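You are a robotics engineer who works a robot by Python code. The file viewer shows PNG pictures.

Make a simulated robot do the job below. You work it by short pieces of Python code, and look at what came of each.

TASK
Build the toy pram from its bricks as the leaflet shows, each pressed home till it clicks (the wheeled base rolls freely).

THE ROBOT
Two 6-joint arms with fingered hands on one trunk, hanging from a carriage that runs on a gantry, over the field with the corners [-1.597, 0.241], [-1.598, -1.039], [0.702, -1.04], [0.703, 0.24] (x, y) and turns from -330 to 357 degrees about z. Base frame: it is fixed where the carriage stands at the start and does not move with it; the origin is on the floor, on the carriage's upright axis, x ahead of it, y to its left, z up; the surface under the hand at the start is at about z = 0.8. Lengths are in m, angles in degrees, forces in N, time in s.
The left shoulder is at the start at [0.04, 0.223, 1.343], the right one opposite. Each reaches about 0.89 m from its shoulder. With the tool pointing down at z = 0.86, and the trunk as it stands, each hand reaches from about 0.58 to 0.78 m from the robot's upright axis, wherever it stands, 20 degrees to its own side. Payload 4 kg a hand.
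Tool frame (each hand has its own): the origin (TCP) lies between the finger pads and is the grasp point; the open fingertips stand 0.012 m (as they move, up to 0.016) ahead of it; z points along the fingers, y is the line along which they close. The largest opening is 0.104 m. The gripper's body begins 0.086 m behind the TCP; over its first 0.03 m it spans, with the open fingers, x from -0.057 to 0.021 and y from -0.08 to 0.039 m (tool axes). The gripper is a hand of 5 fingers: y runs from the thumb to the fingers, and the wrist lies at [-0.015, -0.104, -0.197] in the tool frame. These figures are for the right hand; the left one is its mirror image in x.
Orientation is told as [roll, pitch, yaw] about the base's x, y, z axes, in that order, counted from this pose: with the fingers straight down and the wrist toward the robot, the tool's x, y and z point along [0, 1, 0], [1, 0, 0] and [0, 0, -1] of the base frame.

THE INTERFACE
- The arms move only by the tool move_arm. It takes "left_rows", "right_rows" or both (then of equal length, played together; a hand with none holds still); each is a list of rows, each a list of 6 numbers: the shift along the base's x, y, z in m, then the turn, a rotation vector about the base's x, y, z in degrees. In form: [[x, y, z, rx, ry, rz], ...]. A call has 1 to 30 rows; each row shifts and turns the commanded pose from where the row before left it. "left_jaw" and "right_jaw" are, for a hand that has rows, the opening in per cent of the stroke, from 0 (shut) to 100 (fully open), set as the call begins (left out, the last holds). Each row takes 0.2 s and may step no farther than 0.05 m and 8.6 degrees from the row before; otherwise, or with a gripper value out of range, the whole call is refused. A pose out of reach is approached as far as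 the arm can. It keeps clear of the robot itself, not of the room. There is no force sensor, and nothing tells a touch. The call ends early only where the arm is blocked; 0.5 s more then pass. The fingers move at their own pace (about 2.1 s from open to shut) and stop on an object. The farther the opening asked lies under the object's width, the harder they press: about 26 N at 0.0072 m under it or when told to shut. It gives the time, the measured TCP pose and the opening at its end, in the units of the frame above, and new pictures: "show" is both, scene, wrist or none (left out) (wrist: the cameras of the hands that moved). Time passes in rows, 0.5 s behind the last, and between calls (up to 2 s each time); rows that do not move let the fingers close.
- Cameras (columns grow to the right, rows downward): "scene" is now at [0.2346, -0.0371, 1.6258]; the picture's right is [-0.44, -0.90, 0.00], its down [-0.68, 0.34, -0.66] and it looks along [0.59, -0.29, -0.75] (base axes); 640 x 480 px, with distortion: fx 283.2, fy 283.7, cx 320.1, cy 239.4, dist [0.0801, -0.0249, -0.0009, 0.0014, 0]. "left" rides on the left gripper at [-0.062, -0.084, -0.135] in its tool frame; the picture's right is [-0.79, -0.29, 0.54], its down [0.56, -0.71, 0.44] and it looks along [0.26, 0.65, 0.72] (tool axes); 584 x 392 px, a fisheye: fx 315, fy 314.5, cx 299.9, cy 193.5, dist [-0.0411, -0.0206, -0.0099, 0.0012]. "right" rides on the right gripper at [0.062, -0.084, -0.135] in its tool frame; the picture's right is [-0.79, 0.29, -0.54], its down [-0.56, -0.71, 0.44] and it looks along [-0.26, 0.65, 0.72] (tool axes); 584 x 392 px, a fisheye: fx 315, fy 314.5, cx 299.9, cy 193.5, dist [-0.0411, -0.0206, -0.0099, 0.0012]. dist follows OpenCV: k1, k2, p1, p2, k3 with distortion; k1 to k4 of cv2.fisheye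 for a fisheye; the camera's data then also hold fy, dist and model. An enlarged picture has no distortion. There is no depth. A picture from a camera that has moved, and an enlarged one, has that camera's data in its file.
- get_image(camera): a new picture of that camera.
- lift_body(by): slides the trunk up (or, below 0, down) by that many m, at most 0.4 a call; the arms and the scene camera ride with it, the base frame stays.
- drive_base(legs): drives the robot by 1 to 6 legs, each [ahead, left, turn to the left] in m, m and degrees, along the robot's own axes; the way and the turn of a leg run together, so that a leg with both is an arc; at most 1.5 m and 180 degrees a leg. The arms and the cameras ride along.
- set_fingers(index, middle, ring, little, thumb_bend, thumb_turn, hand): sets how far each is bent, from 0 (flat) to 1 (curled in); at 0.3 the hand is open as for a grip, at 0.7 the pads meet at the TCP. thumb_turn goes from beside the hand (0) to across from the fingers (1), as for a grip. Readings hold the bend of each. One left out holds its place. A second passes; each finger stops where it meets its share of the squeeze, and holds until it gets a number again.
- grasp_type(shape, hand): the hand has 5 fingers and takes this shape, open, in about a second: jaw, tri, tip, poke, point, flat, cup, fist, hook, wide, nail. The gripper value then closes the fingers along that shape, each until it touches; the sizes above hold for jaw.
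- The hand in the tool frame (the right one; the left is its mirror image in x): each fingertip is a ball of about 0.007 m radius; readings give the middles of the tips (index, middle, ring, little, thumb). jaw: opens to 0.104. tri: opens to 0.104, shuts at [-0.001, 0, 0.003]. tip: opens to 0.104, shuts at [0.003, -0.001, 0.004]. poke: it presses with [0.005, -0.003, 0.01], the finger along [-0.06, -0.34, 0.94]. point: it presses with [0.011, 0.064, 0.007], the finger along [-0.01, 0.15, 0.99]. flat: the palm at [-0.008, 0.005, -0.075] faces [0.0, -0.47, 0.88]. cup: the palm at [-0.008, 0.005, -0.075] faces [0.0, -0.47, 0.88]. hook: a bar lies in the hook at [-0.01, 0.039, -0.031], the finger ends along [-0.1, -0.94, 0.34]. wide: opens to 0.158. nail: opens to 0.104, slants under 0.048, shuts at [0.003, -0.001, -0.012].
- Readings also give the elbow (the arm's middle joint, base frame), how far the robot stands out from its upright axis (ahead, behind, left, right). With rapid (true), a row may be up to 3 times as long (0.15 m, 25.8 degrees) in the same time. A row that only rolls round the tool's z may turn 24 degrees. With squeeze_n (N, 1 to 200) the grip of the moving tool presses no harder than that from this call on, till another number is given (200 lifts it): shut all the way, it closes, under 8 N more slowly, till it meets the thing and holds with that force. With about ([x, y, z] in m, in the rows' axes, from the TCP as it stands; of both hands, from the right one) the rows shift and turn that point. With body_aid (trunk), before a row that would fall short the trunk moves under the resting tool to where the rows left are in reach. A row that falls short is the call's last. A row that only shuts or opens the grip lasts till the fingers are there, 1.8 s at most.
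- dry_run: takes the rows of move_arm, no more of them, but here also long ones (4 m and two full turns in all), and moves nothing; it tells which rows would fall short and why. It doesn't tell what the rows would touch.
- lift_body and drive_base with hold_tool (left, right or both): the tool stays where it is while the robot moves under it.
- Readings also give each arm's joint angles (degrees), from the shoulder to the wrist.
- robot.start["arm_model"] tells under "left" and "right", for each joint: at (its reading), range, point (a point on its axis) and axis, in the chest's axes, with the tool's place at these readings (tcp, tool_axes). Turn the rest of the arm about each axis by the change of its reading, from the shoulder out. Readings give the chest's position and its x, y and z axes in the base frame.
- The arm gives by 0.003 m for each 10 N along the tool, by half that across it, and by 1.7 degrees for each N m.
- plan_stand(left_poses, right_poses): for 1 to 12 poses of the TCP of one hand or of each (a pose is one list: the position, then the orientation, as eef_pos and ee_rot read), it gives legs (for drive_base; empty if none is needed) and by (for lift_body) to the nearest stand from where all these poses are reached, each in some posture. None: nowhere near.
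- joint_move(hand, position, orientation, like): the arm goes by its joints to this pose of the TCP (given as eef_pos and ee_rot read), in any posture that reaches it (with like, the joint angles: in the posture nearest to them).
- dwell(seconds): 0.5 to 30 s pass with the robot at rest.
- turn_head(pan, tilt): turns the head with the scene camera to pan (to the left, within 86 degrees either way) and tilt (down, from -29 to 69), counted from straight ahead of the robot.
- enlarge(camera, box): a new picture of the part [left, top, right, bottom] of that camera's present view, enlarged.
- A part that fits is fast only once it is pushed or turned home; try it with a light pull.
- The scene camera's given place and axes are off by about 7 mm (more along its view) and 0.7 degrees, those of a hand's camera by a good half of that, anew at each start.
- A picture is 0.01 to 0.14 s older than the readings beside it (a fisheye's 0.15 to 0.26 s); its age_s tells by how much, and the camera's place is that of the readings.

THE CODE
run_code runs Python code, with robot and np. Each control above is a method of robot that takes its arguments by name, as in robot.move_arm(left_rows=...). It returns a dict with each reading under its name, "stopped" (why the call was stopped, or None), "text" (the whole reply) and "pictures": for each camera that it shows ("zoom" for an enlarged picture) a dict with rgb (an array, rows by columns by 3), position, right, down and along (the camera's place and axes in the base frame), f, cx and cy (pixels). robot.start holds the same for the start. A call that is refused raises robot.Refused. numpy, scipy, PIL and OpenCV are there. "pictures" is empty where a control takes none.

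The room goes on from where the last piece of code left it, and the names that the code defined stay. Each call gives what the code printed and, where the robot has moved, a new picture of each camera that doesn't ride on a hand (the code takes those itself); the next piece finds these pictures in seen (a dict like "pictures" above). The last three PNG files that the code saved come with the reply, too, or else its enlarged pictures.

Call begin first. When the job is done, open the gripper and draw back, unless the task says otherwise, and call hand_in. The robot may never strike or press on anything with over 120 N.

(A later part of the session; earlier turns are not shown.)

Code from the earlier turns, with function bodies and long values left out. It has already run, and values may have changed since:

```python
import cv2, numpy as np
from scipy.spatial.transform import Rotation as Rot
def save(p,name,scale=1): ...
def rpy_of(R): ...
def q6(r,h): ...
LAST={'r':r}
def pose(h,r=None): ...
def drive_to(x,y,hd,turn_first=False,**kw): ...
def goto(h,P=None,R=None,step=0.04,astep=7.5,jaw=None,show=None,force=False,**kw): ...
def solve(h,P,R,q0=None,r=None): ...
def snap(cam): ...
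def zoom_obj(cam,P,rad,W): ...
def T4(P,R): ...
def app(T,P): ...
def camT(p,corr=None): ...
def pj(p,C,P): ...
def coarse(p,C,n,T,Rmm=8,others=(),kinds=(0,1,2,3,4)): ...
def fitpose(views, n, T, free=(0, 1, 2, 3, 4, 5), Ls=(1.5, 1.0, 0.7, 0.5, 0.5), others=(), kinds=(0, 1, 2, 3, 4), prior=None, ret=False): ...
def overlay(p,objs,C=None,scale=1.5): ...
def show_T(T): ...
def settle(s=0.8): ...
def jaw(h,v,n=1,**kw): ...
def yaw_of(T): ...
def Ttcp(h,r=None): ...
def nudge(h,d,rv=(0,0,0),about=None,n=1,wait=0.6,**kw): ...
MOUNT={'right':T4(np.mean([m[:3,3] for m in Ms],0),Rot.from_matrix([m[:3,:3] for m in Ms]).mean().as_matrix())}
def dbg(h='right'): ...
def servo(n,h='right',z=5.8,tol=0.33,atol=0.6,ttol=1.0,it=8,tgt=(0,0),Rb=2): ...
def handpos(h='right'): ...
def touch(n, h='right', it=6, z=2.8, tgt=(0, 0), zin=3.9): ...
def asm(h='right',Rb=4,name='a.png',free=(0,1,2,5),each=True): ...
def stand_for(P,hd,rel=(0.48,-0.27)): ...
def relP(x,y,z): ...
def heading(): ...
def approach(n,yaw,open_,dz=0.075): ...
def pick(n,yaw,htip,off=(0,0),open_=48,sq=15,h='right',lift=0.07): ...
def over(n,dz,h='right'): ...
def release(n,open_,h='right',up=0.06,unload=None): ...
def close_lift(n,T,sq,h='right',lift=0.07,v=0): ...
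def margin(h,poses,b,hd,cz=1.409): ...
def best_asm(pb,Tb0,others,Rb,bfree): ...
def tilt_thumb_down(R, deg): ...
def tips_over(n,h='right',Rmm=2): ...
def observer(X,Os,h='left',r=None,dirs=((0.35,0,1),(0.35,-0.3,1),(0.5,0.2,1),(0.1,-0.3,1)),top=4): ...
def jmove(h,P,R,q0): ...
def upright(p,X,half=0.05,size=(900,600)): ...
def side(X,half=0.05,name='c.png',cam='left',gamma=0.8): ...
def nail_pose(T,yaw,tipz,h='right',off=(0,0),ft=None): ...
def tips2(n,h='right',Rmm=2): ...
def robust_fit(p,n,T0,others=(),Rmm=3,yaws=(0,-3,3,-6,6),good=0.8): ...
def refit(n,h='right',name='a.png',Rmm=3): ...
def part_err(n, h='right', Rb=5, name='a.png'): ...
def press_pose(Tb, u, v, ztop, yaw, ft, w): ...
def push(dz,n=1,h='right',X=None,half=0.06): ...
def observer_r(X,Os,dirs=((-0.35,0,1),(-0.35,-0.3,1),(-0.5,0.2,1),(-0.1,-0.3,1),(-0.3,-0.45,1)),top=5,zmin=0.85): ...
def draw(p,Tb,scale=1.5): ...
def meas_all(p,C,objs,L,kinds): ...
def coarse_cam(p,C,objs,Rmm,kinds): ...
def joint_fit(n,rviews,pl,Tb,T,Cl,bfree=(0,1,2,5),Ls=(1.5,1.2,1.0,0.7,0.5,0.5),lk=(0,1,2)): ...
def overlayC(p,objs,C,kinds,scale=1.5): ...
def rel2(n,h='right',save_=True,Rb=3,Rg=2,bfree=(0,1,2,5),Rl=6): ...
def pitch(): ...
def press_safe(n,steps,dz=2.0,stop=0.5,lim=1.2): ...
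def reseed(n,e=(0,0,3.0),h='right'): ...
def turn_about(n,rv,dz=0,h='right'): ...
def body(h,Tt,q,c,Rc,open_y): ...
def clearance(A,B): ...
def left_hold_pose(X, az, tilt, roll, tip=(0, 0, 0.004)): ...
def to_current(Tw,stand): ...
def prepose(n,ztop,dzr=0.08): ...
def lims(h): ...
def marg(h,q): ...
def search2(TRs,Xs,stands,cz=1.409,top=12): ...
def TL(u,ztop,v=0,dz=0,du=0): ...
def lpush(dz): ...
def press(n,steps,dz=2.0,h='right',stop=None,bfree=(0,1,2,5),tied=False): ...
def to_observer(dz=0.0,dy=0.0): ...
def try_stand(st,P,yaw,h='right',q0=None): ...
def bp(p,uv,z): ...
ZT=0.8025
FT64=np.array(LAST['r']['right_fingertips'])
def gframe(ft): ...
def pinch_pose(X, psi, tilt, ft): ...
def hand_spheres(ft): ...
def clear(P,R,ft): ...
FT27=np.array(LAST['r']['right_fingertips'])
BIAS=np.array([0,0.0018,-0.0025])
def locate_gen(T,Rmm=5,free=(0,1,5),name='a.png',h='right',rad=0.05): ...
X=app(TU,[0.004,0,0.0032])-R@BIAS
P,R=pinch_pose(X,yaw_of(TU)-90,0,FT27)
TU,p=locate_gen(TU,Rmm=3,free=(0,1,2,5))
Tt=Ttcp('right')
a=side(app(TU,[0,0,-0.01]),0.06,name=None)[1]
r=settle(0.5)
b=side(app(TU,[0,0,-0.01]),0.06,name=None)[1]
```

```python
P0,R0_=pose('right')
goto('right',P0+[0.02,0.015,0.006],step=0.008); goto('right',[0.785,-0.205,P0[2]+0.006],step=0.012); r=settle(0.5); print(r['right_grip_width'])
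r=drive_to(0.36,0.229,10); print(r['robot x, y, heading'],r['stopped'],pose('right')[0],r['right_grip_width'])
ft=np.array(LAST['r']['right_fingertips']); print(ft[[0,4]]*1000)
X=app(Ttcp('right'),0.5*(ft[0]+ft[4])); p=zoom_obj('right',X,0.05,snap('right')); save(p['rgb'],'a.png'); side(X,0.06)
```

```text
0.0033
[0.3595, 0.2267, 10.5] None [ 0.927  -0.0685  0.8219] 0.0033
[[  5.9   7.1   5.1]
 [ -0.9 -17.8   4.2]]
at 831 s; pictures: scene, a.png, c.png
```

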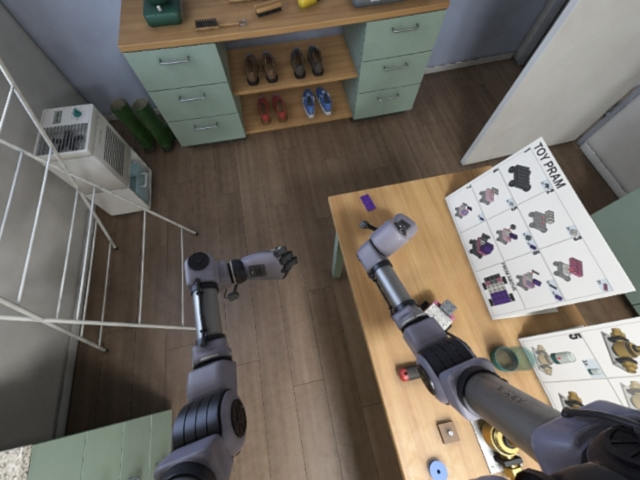

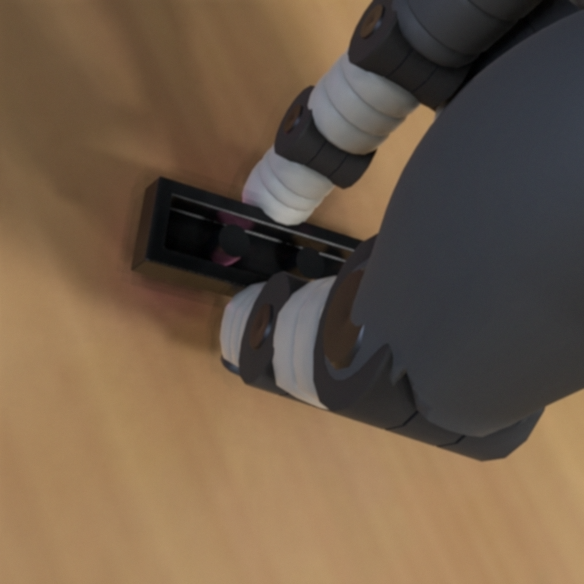

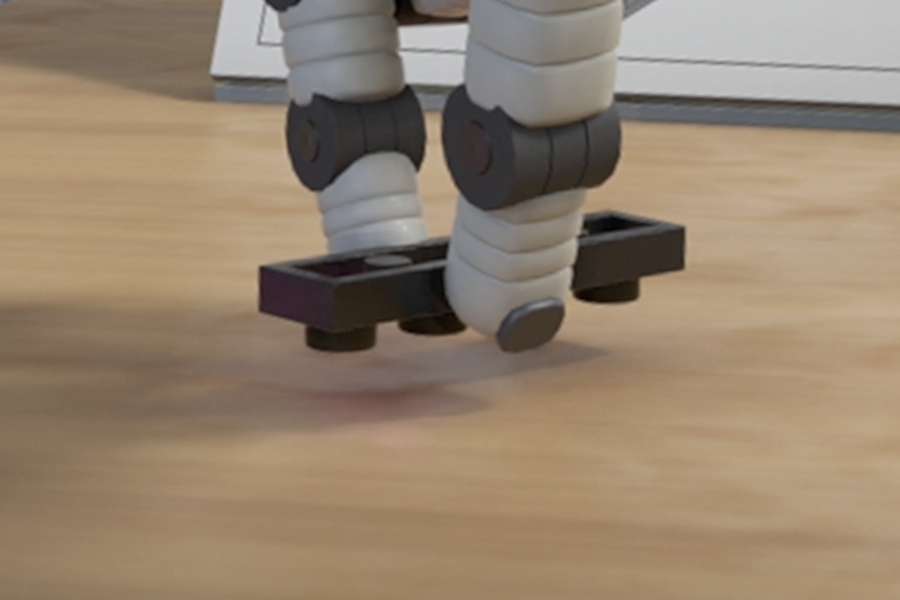

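```python
ft=np.array(LAST['r']['right_fingertips']); Tg=Ttcp('right')@gframe(ft); psi=np.degrees(np.arctan2(Tg[1,1],Tg[0,1])); print('pinch yaw',psi,Tg[:3,3])
Xn=np.array([0.903,-0.012,Tg[2,3]]); P,R=pinch_pose(Xn,20-90,0,ft); print(solve('right',P,R)[:2])
goto('right',P,R,step=0.012,astep=4); settle(0.5)
Xn[2]=0.8078; P,R=pinch_pose(Xn,20-90,0,ft); goto('right',P,R,step=0.003); r=settle(0.5)
print(app(Ttcp('right'),np.array(r['right_fingertips'])[[0,4]]),r['right_grip_width'])
a=side(Xn,0.06,name=None)[1]
jaw('right',30,1); jaw('right',30,3); goto('right',pose('right')[0]+[0,0,0.05],step=0.008); settle()
b=side(Xn,0.06,name=None)[1]; save(np.vstack([a[100:500],b[100:500]]),'c.png')
TU=T4([Xn[0]-0.003,Xn[1],0.8134],Rot.from_euler('xyz',[180,0,20],degrees=True).as_matrix())
TU,p=locate_gen(TU,Rmm=7)
```

```text
pinch yaw -35.9199415577445 [ 0.9258 -0.0629  0.817 ]
(array([ 19.1203,  -4.6324,  54.2533, -43.4947, -81.9805, 107.2493]), np.float64(4.309330153860056e-08))
[[ 0.907  -0.0258  0.8082]
 [ 0.8983 -0.0014  0.8083]] 0.0033
p=[ 0.8987 -0.0171  0.8134] rpy=[180.     0.    18.98] {'n': 79, 'nvis': 123, 'inl': 70, 'med': 0.055323543712036946}
at 841 s; pictures: scene, c.png, a.png
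```

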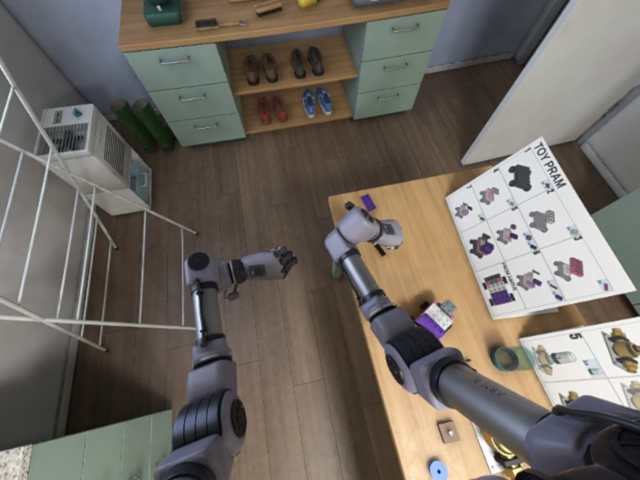

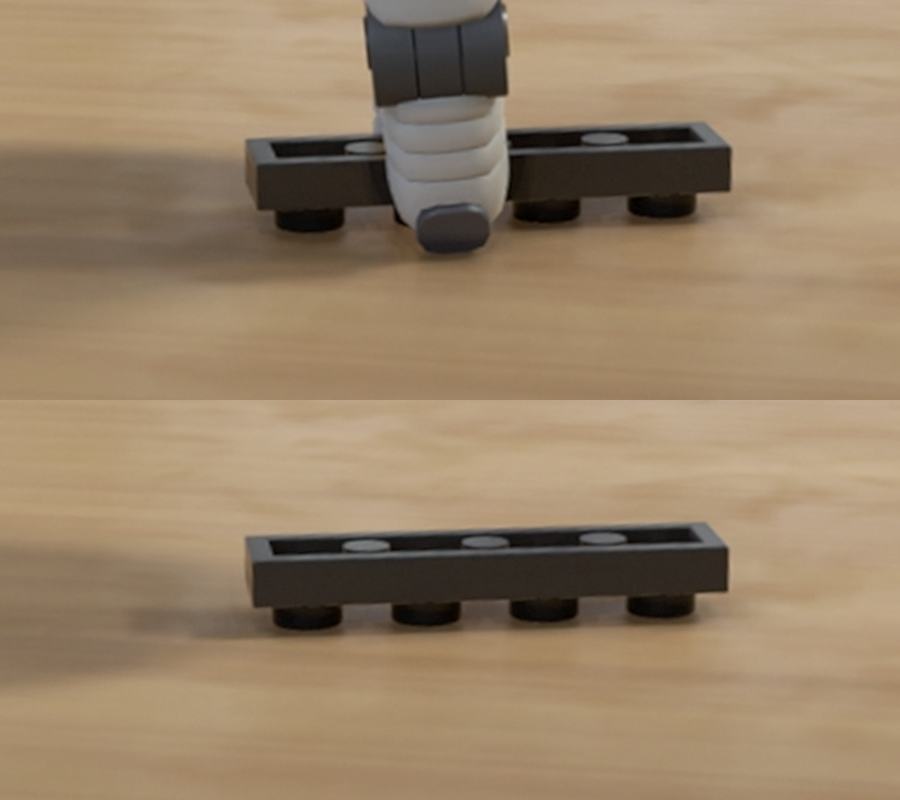

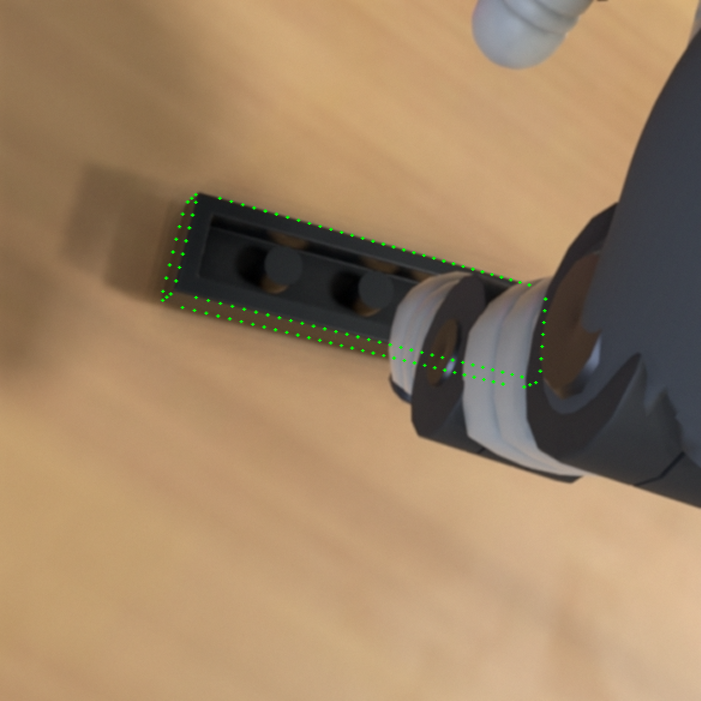

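```python
goto('right',[0.88,-0.085,0.90],[0,0,-10],jaw=76)
r=drive_to(0.36,0.229,20); print(r['robot x, y, heading'],r['stopped'],pose('right')[0],pose('left')[0])
FT76=np.array(settle(0.5)['right_fingertips']); print(FT76[[0,4]]*1000)
X=app(TU,[0,0,0.0032]); X[2]=0.8078
P,R=pinch_pose(X+[0,0,0.045],yaw_of(TU),0,FT76); goto('right',P,R); settle()
TU,p=locate_gen(TU,Rmm=7)
```

```text
[0.3583, 0.229, 19.9] None [0.923  0.0045 0.9017] [0.8652 0.3495 0.9286]
[[  9.8  46.4   4.4]
 [  0.2 -48.2   3.7]]
p=[ 0.8993 -0.0145  0.8134] rpy=[180.     0.    19.04] {'n': 123, 'nvis': 123, 'inl': 89, 'med': 0.06499878004504432}
at 847 s; pictures: scene, a.png
```

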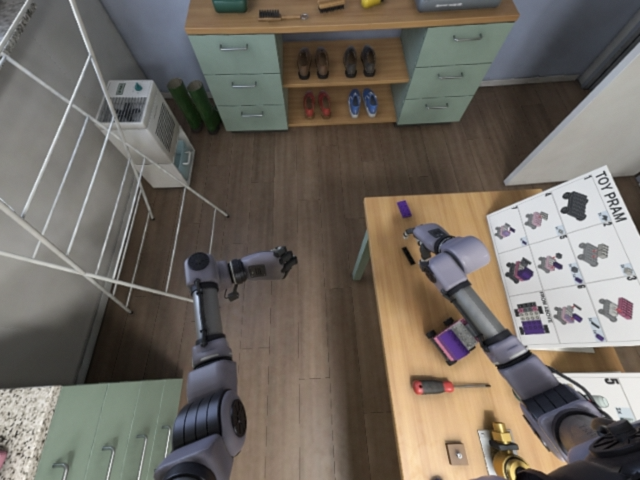

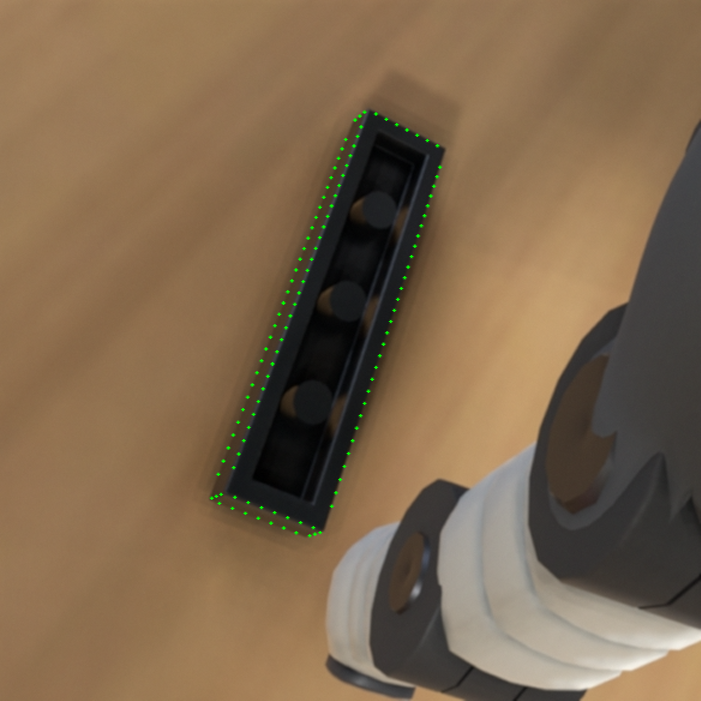

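```python
psi=yaw_of(TU); yp=np.array([-np.sin(np.radians(psi)),np.cos(np.radians(psi)),0])
X1=app(TU,[0,0,0.0032])-pose('right')[1]@BIAS+0.0015*yp; X1[2]=0.8078
P,R=pinch_pose(X1+[0,0,0.045],psi,55,FT64); print(solve('right',P,R)[:2],clear(P-[0,0,0.045],R,FT76))
goto('right',P,R,astep=6); goto('right',P-[0,0,0.03],R,step=0.008); settle()
print((pose('right')[0]-P+[0,0,0.03])*1000,q6(LAST['r'],'right'))
def tips_vs(T,Rmm=5,free=(0,1,2,3,4,5),name='a.png'):
    p=zoom_obj('right',app(T,[0,0,0.003]),0.055,snap('right'))
    T=coarse(p,camT(p),'black',T,Rmm); T,i=fitpose([p],'black',T,free=free,Ls=(2,1.5,1,0.7,0.5))
    Tt=camT(p)@np.linalg.inv(MOUNT['right']); Tt[:3,3]+=Tt[:3,:3]@BIAS; tips=app(Tt,np.array(LAST['r']['right_fingertips'])[[0,4]])
    print(show_T(T),i,'\n tips in plate',(app(np.linalg.inv(T),tips)*1000).round(1).tolist(),'tips z read',app(Ttcp('right'),np.array(LAST['r']['right_fingertips'])[[0,4]])[:,2].round(4))
    im=overlay(p,[('black',T)],scale=1.3)
    for t in tips:
        q=pj(p,camT(p),t[None])[0]*1.3; d=np.linalg.norm(t-camT(p)[:3,3]); cv2.circle(im,(int(q[0]),int(q[1])),int(1.3*p['f']*0.007/d),(255,0,0),1)
    if name: save(im,name)
    return T,p
T1,p=tips_vs(TU,free=(0,1,2,5))
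side(X1+[0,0,0.02],0.16)
```

```text
(array([ -8.3019,   1.9658,  75.6081, -76.9828, -44.569 ,  36.8266]), np.float64(8.420613948036166e-08)) {'table': (7, 5), 'leaflet': (226, 5), 'pram': (109, 19)}
[ 0.3193 -1.2461 -1.2345] [ -6.4   2.8  67.5 -82.6 -42.9  45.6]
p=[ 0.8991 -0.0144  0.811 ] rpy=[180.     0.    19.54] {'n': 149, 'nvis': 149, 'inl': 97, 'med': 0.13846327112315449} 
 tips in plate [[47.7, -1.8, -11.9], [-47.4, -2.4, -10.6]] tips z read [0.8216 0.8202]
at 852 s; pictures: scene, a.png, c.png
```

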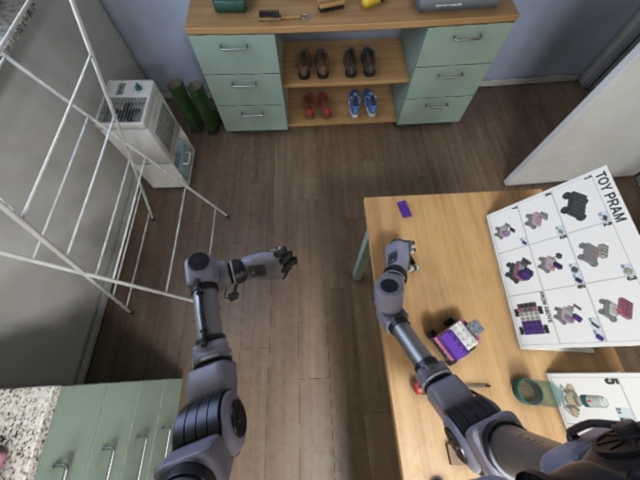

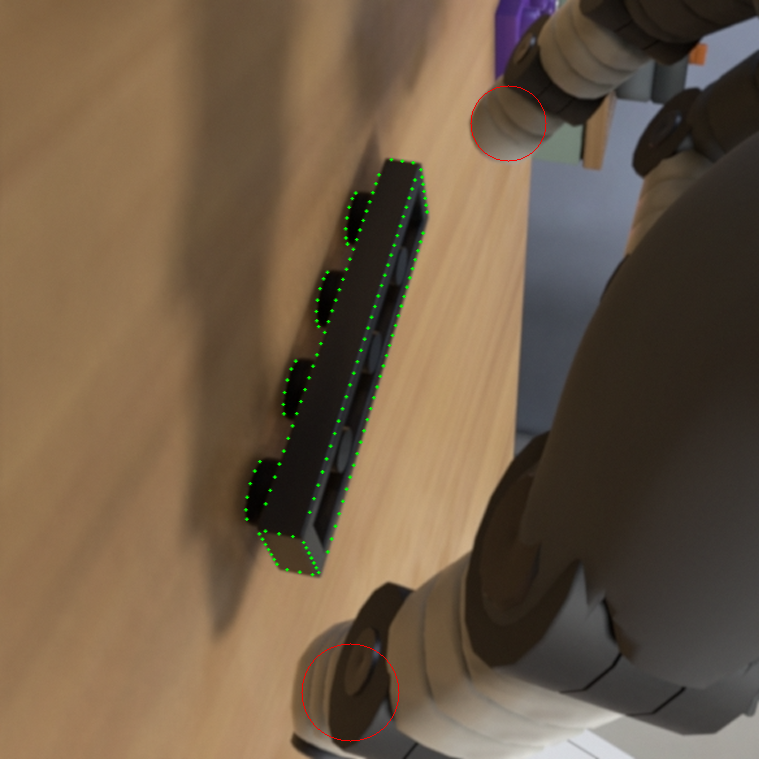

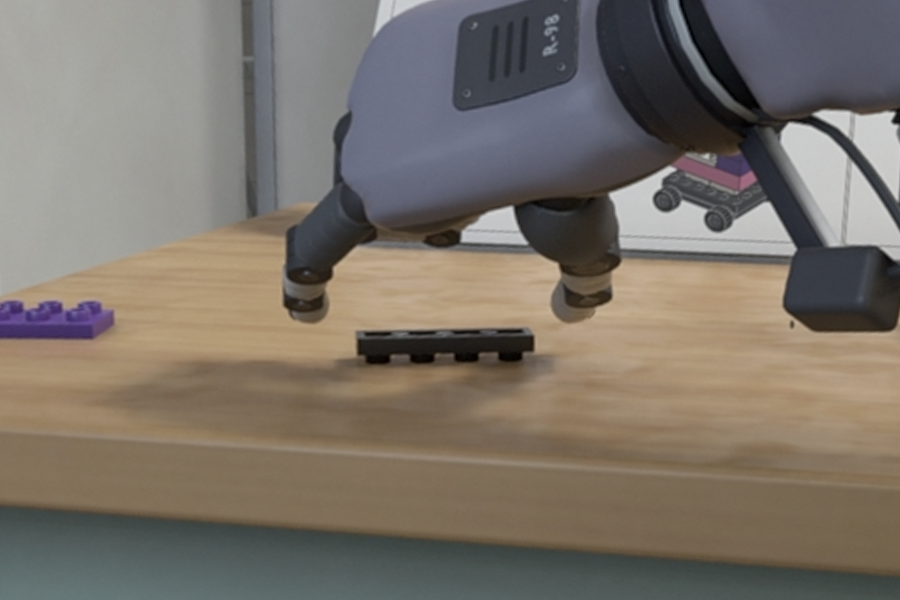

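```python
def servo_pinch(T,tgt,gain=1.0,lift=0):
    # move so that the tips' midpoint goes to tgt (plate frame) and the pinch axis lies along the plate's x
    Tt=camT(p_last)@np.linalg.inv(MOUNT['right']); Tt[:3,3]+=Tt[:3,:3]@BIAS; ft=np.array(LAST['r']['right_fingertips'])[[0,4]]; tips=app(Tt,ft)
    a=tips[0]-tips[1]; a/=np.linalg.norm(a); b=T[:3,0]*np.sign(T[:3,0]@a); rv=np.degrees(np.cross(a,b))
    d=(app(T,np.array(tgt)/1000)-tips.mean(0))*gain+[0,0,lift]
    k=max(1,int(np.ceil(np.linalg.norm(d)/0.004)))
    nudge('right',d,rv*gain,about=tips.mean(0)-Tt[:3,3],n=k); print('moved',(d*1000).round(1),rv.round(2))
r=jaw('right',70,3); settle(0.5)
T1,p_last=tips_vs(T1,Rmm=2,free=(0,1,2,5),name=None)
servo_pinch(T1,(0,-1.5,-2.0)); T1,p_last=tips_vs(T1,Rmm=3,free=(0,1,2,5),name=None)
servo_pinch(T1,(0,-1.5,2.4)); T1,p_last=tips_vs(T1,Rmm=3,free=(0,1,2,5))
side(X1+[0,0,0.005],0.06)
```

```text
p=[ 0.899  -0.0144  0.811 ] rpy=[180.     0.    19.25] {'n': 149, 'nvis': 149, 'inl': 98, 'med': 0.14857681066493839} 
 tips in plate [[43.4, -1.7, -12.2], [-43.4, -2.3, -11.0]] tips z read [0.822  0.8207]
moved [ 0.2 -0.5 -9.6] [-0.26  0.75  0.39]
p=[ 0.8998 -0.0138  0.8113] rpy=[180.     0.    19.92] {'n': 147, 'nvis': 151, 'inl': 94, 'med': 0.14630235740830644} 
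 tips in plate [[42.7, -2.1, -2.3], [-44.1, -3.2, -2.2]] tips z read [0.8127 0.8124]
moved [ 1.  -0.8 -4.7] [-0.01  0.02  0.71]
p=[ 0.9007 -0.0146  0.8112] rpy=[180.     0.    20.05] {'n': 146, 'nvis': 152, 'inl': 95, 'med': 0.13312441003466896} 
 tips in plate [[43.9, -1.8, 1.8], [-42.9, -2.4, 1.9]] tips z read [0.8073 0.8072]
at 856 s; pictures: scene, a.png, c.png
```

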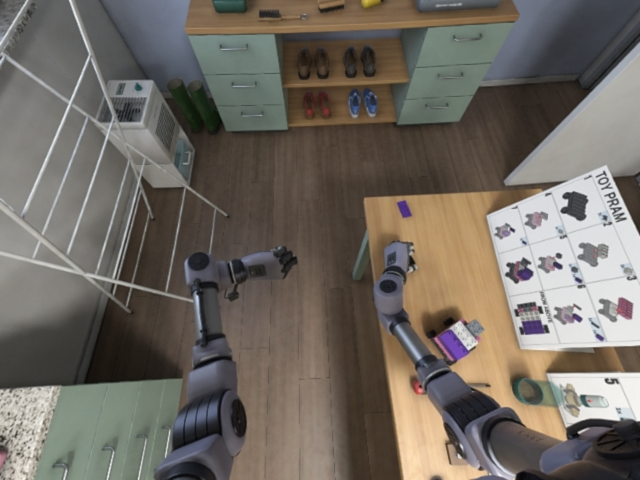

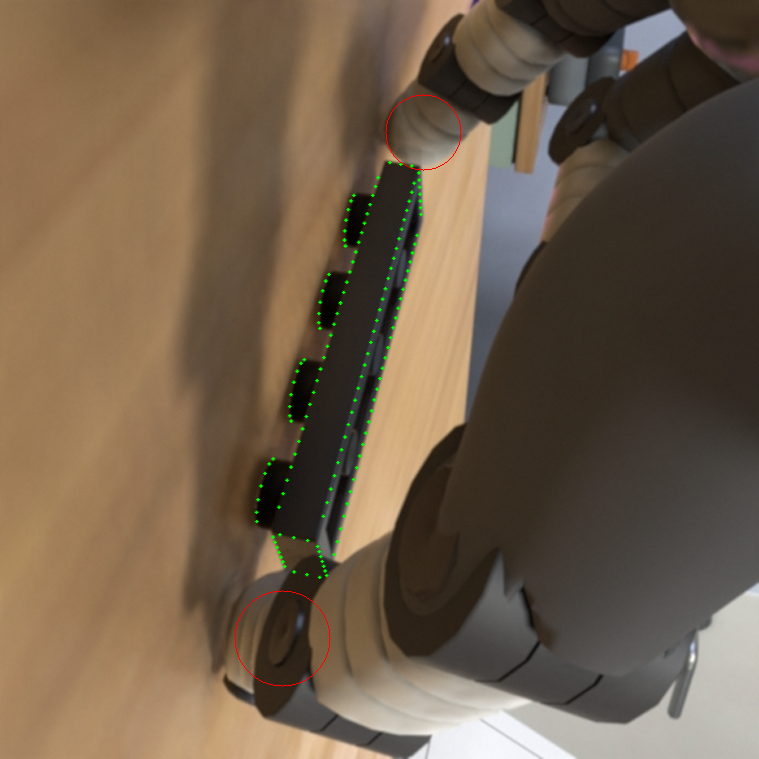

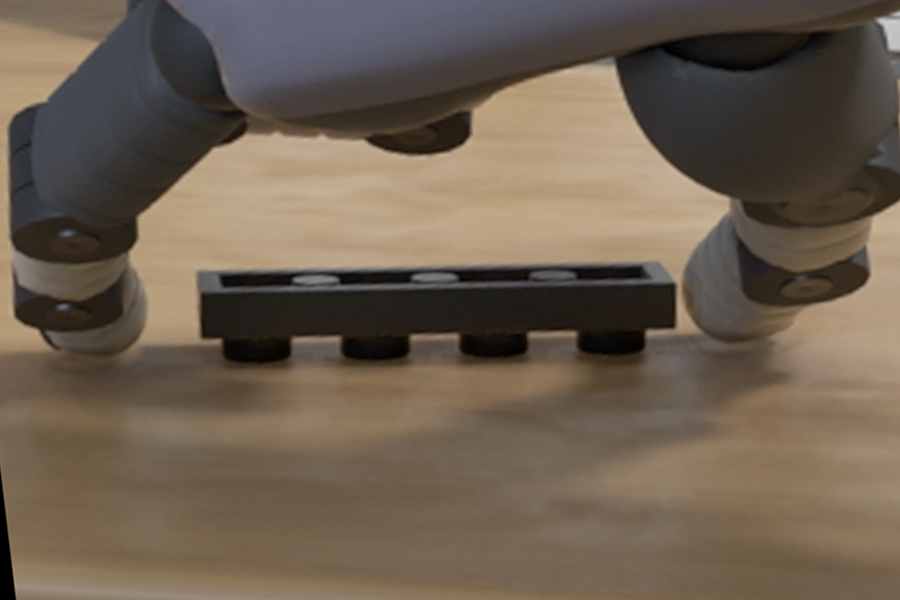

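```python
r=jaw('right',0,1,squeeze_n=4); r=settle(0.6); print(r['right_grip_width'],np.array(r['right_fingertips'])[[0,4]]*1000)
T1,p_last=tips_vs(T1,Rmm=4,name=None); Gb=np.linalg.inv(camT(p_last))@T1
nudge('right',[0,0,0.007],n=3); W=snap('right'); W['cam']='right'
T1,p_last=tips_vs(camT(W)@Gb,Rmm=3); Gb=np.linalg.inv(camT(p_last))@T1
print(LAST['r']['right_grip_width'],np.array(LAST['r']['right_fingertips'])[[0,4]]*1000)
side(X1+[0,0,0.005],0.06)
```

```text
0.0618 [[  8.6  36.    3.8]
 [ -0.1 -37.7   2.4]]
p=[ 0.9059 -0.0162  0.8109] rpy=[178.87  -0.53  23.41] {'n': 136, 'nvis': 151, 'inl': 108, 'med': 0.08002192671693226} 
 tips in plate [[33.7, -3.9, 1.5], [-40.3, -8.3, -0.7]] tips z read [0.8075 0.8089]
p=[ 0.9003 -0.0107  0.8191] rpy=[-177.24    1.03   17.13] {'n': 128, 'nvis': 154, 'inl': 84, 'med': 0.11290149984492467} 
 tips in plate [[37.6, -0.0, 2.4], [-36.5, 3.7, 2.1]] tips z read [0.8154 0.8168]
0.0618 [[  8.6  36.    3.8]
 [ -0.1 -37.7   2.4]]
at 860 s; pictures: scene, a.png, c.png
```

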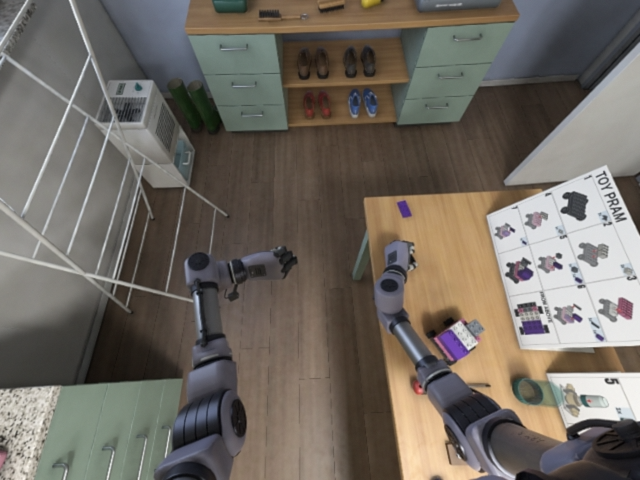

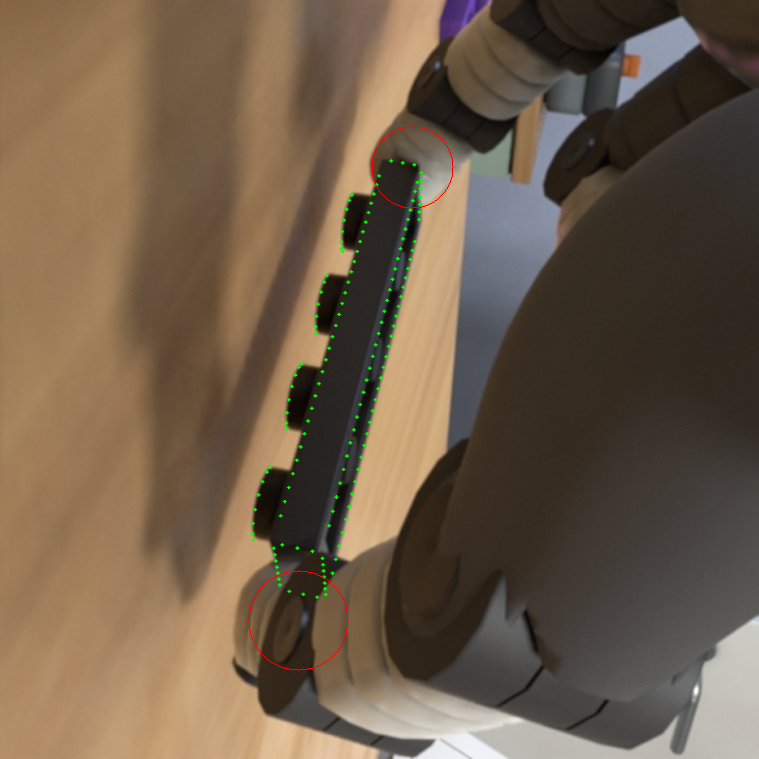

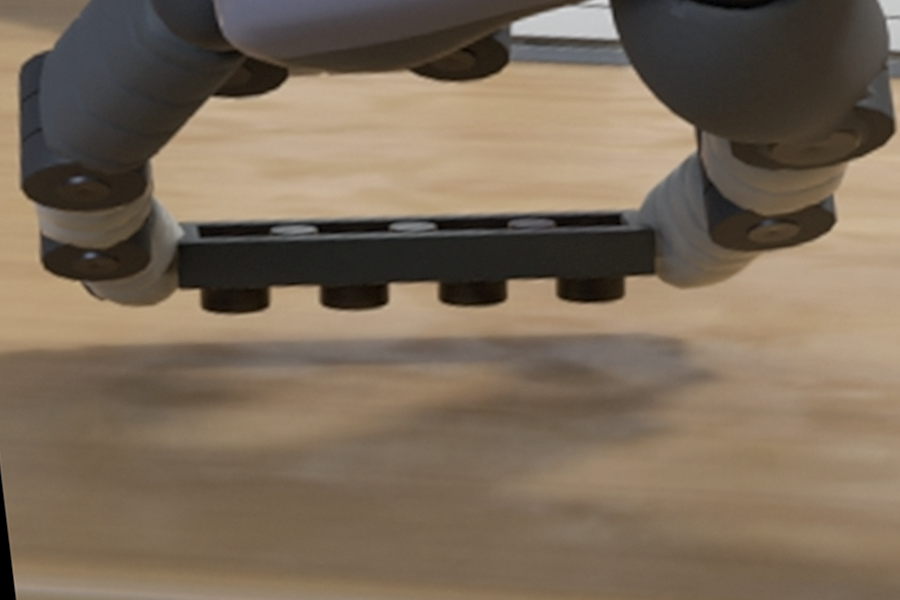

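```python
FTg=np.array(LAST['r']['right_fingertips']); Tg=Ttcp('right')@gframe(FTg); Xg=Tg[:3,3].copy()
def turn_pinch(deg,dz=0,step=5):
    ft=np.array(LAST['r']['right_fingertips']); Tg=Ttcp('right')@gframe(ft); ax=Tg[:3,1].copy(); ax[2]=0; ax/=np.linalg.norm(ax)
    Rr=Rot.from_rotvec(np.radians(deg)*ax).as_matrix(); T=T4(Tg[:3,3]+[0,0,dz],Rr@Tg[:3,:3])@np.linalg.inv(gframe(ft))
    print('to',rpy_of(T[:3,:3]).round(1),clear(T[:3,3],T[:3,:3],ft)); goto('right',T[:3,3],T[:3,:3],astep=step,step=0.006)
nudge('right',[0,0,0.012],n=3,wait=0)
turn_pinch(45); turn_pinch(45); r=settle(0.5)
print(r['right_ee_rot'],r['right_grip_width'],np.array(r['right_fingertips'])[[0,4]]*1000,q6(r,'right'))
W=snap('right'); W['cam']='right'
T1,p_last=tips_vs(camT(W)@Gb,Rmm=4); 
side(T1[:3,3],0.06)
```

```text
to [-9.8 -1.4 14.3] {'table': (37, 2), 'leaflet': (233, 5), 'pram': (121, 19)}
to [35.1  3.6 15.8] {'table': (32, 2), 'leaflet': (146, 19), 'pram': (134, 19)}
[35.1, 3.5, 15.8] 0.0616 [[  8.6  36.    3.8]
 [  1.9 -38.    3.5]] [ -3.3  36.7  75.2  81.8 -47.2 -14.5]
p=[ 0.9019 -0.0174  0.8308] rpy=[-85.24   4.28  20.9 ] {'n': 137, 'nvis': 154, 'inl': 97, 'med': 0.11551911534039846} 
 tips in plate [[37.3, -1.0, 2.3], [-36.9, 3.6, 3.0]] tips z read [0.8268 0.8278]
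at 866 s; pictures: scene, a.png, c.png
```

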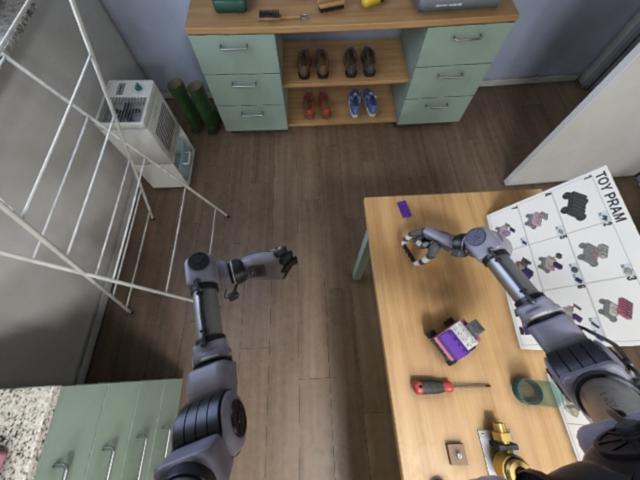

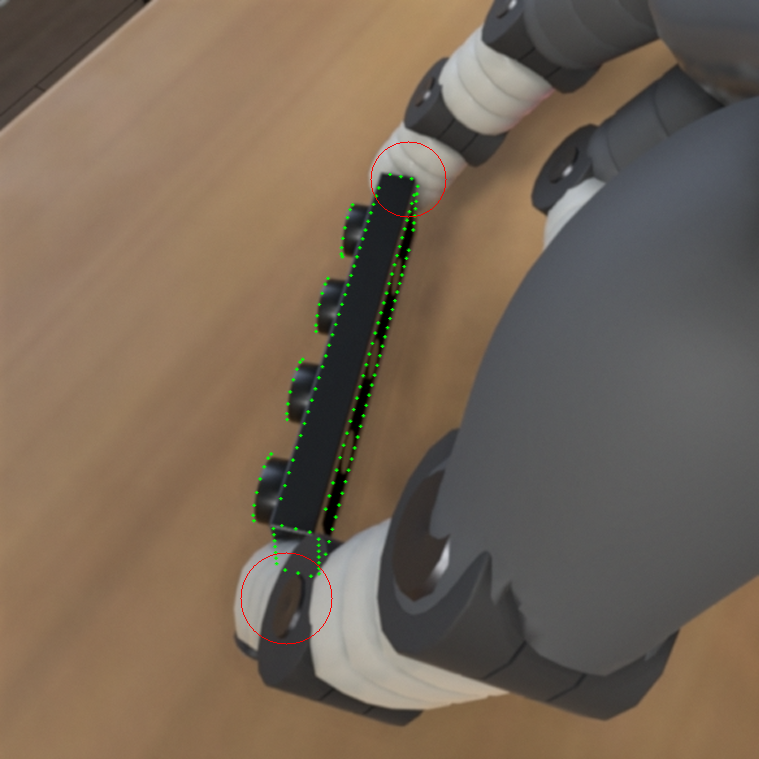

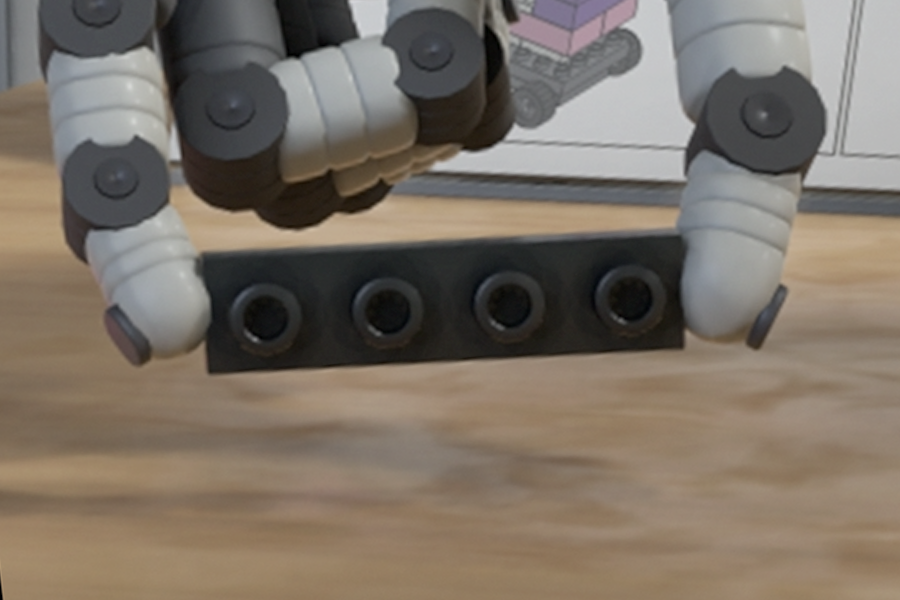

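```python
turn_pinch(-4,dz=-0.012); settle(0.5)
ims=[]
for dz in (0.004,0.0015,0.001):
    r=nudge('right',[0,0,-dz],n=2); print(app(Ttcp('right'),np.array(r['right_fingertips'])[[0,4]])[:,2])
    ims.append(side([T1[0,3],T1[1,3],0.812],0.06,name=None)[1][150:450])
save(np.vstack(ims),'c.png')
```

```text
to [31.1  3.2 15.6] {'table': (21, 2), 'leaflet': (152, 19), 'pram': (129, 19)}
[0.8115 0.8122]
[0.8098 0.8105]
[0.8097 0.8104]
at 871 s; pictures: scene, c.png
```

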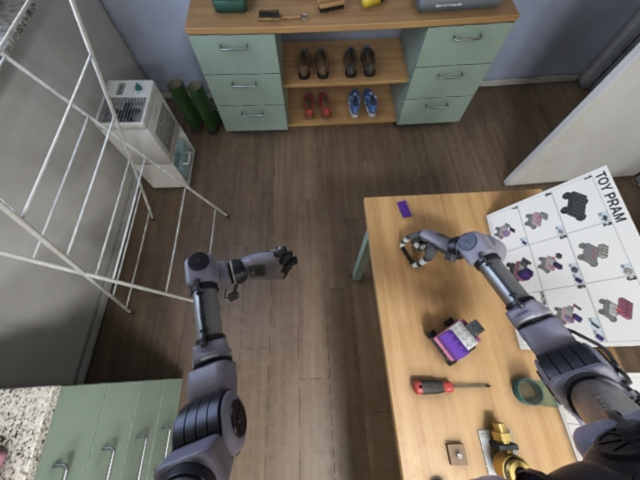

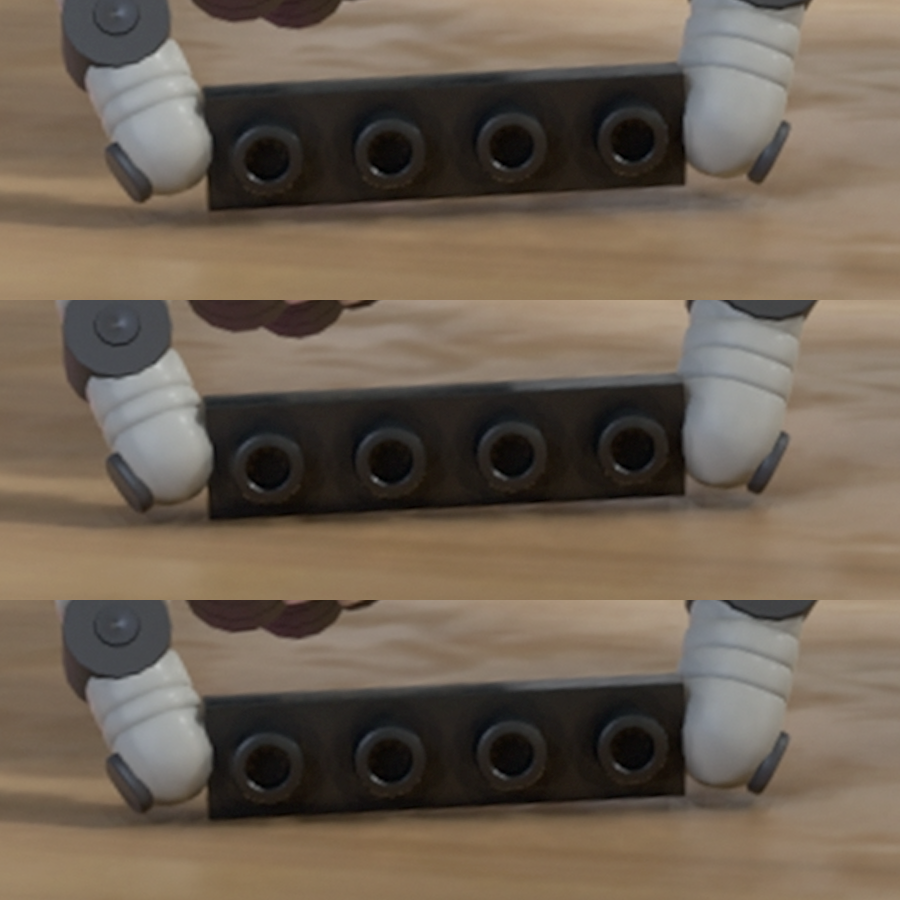

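```python
r=nudge('right',[0,0,-0.001]); print(app(Ttcp('right'),np.array(r['right_fingertips'])[[0,4]])[:,2])
Xs=[T1[0,3],T1[1,3],0.812]
jaw('right',76,1); jaw('right',76,3); settle(0.5); a=side(Xs,0.06,name=None)[1][150:450]
goto('right',pose('right')[0]+[0,0,0.035],step=0.006); settle(0.5); b=side(Xs,0.06,name=None)[1][150:450]
save(np.vstack([a,b]),'c.png')
TS=T4([T1[0,3],T1[1,3],ZT+0.008],Rot.from_euler('xyz',[-90,0,19.5],degrees=True).as_matrix())
TS,p_last=tips_vs(TS,Rmm=6,free=(0,1,2,4))
```

```text
[0.8098 0.8111]
p=[ 0.9026 -0.0171  0.8075] rpy=[-90.     0.    20.28] {'n': 132, 'nvis': 155, 'inl': 79, 'med': 0.17004914793900733} 
 tips in plate [[45.7, -36.1, 2.4], [-47.5, -36.8, 0.4]] tips z read [0.8422 0.8432]
at 877 s; pictures: scene, c.png, a.png
```

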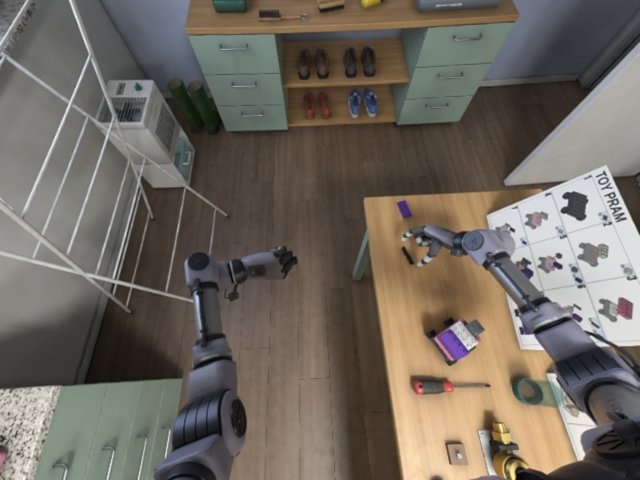

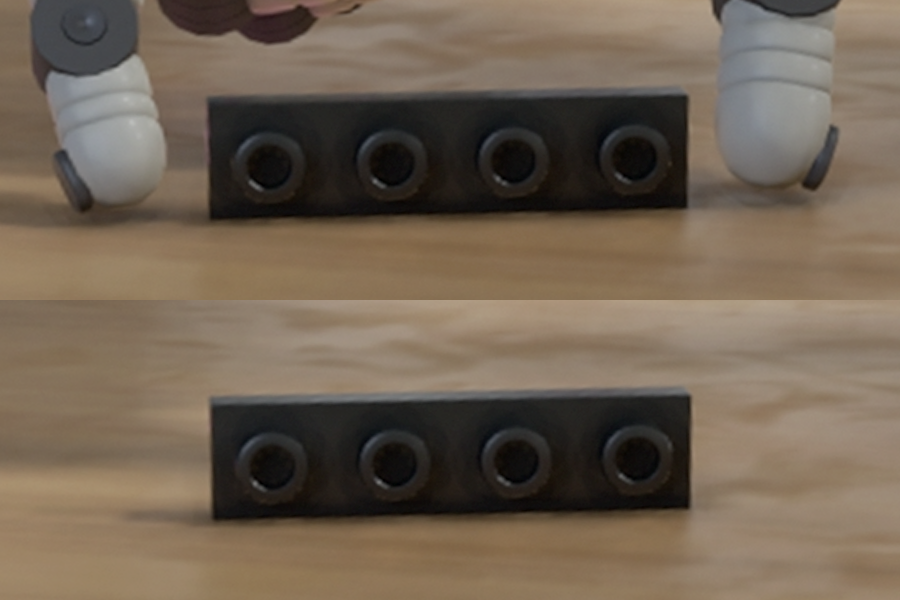

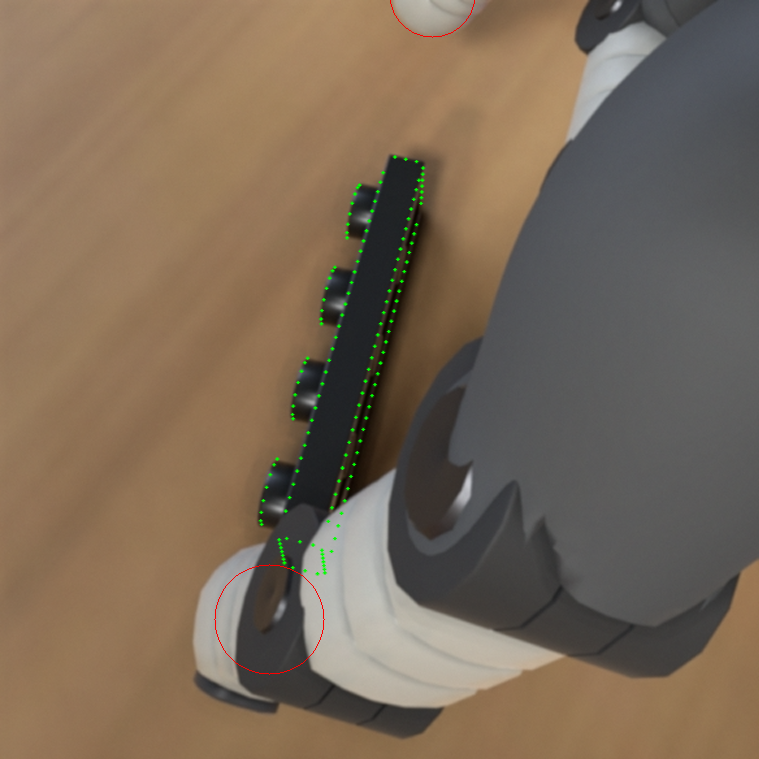

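```python
Rnow=pose('right')[1]
X2=app(TS,[0,0,0.0034])-Rnow@BIAS; print(X2); X2[2]=0.8088; psi=yaw_of(TS)
P,R=pinch_pose(X2+[0,0,0.04],psi,10,FT64); goto('right',P,R,astep=6); settle(0.5)
TS2,p_last=tips_vs(TS,Rmm=5,free=(0,1,2,4),name='b.png'); X2b=app(TS2,[0,0,0.0034])-R@BIAS; print(X2b)
P,R=pinch_pose(X2+[0,0,0.04],psi,58,FT64); print(clear(P-[0,0,0.04],R,FT76)); goto('right',P,R,astep=6); goto('right',P-[0,0,0.022],R,step=0.008); r=settle()
print('tips read',app(Ttcp('right'),np.array(r['right_fingertips'])[[0,4]]))
TS3,p_last=tips_vs(TS2,Rmm=5,free=(0,1,2,4))
side(X2+[0,0,0.02],0.16)
```

```text
[ 0.8992 -0.0131  0.8055]
p=[ 0.8998 -0.0158  0.8093] rpy=[-90.     0.    19.85] {'n': 217, 'nvis': 228, 'inl': 154, 'med': 0.1056240903834927} 
 tips in plate [[48.2, -41.5, 3.7], [-45.0, -41.6, 2.8]] tips z read [0.8494 0.8492]
[ 0.8971 -0.0134  0.8068]
{'table': (3, 20), 'leaflet': (225, 5), 'pram': (109, 19)}
tips read [[ 0.9443  0.0032  0.8256]
 [ 0.8571 -0.0297  0.8251]]
p=[ 0.9012 -0.0141  0.8097] rpy=[-90.     0.    19.95] {'n': 242, 'nvis': 251, 'inl': 187, 'med': 0.1057069488014442} 
 tips in plate [[48.7, -18.6, 3.0], [-44.5, -18.2, 1.9]] tips z read [0.8256 0.8251]
at 883 s; pictures: scene, b.png, a.png, c.png
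```

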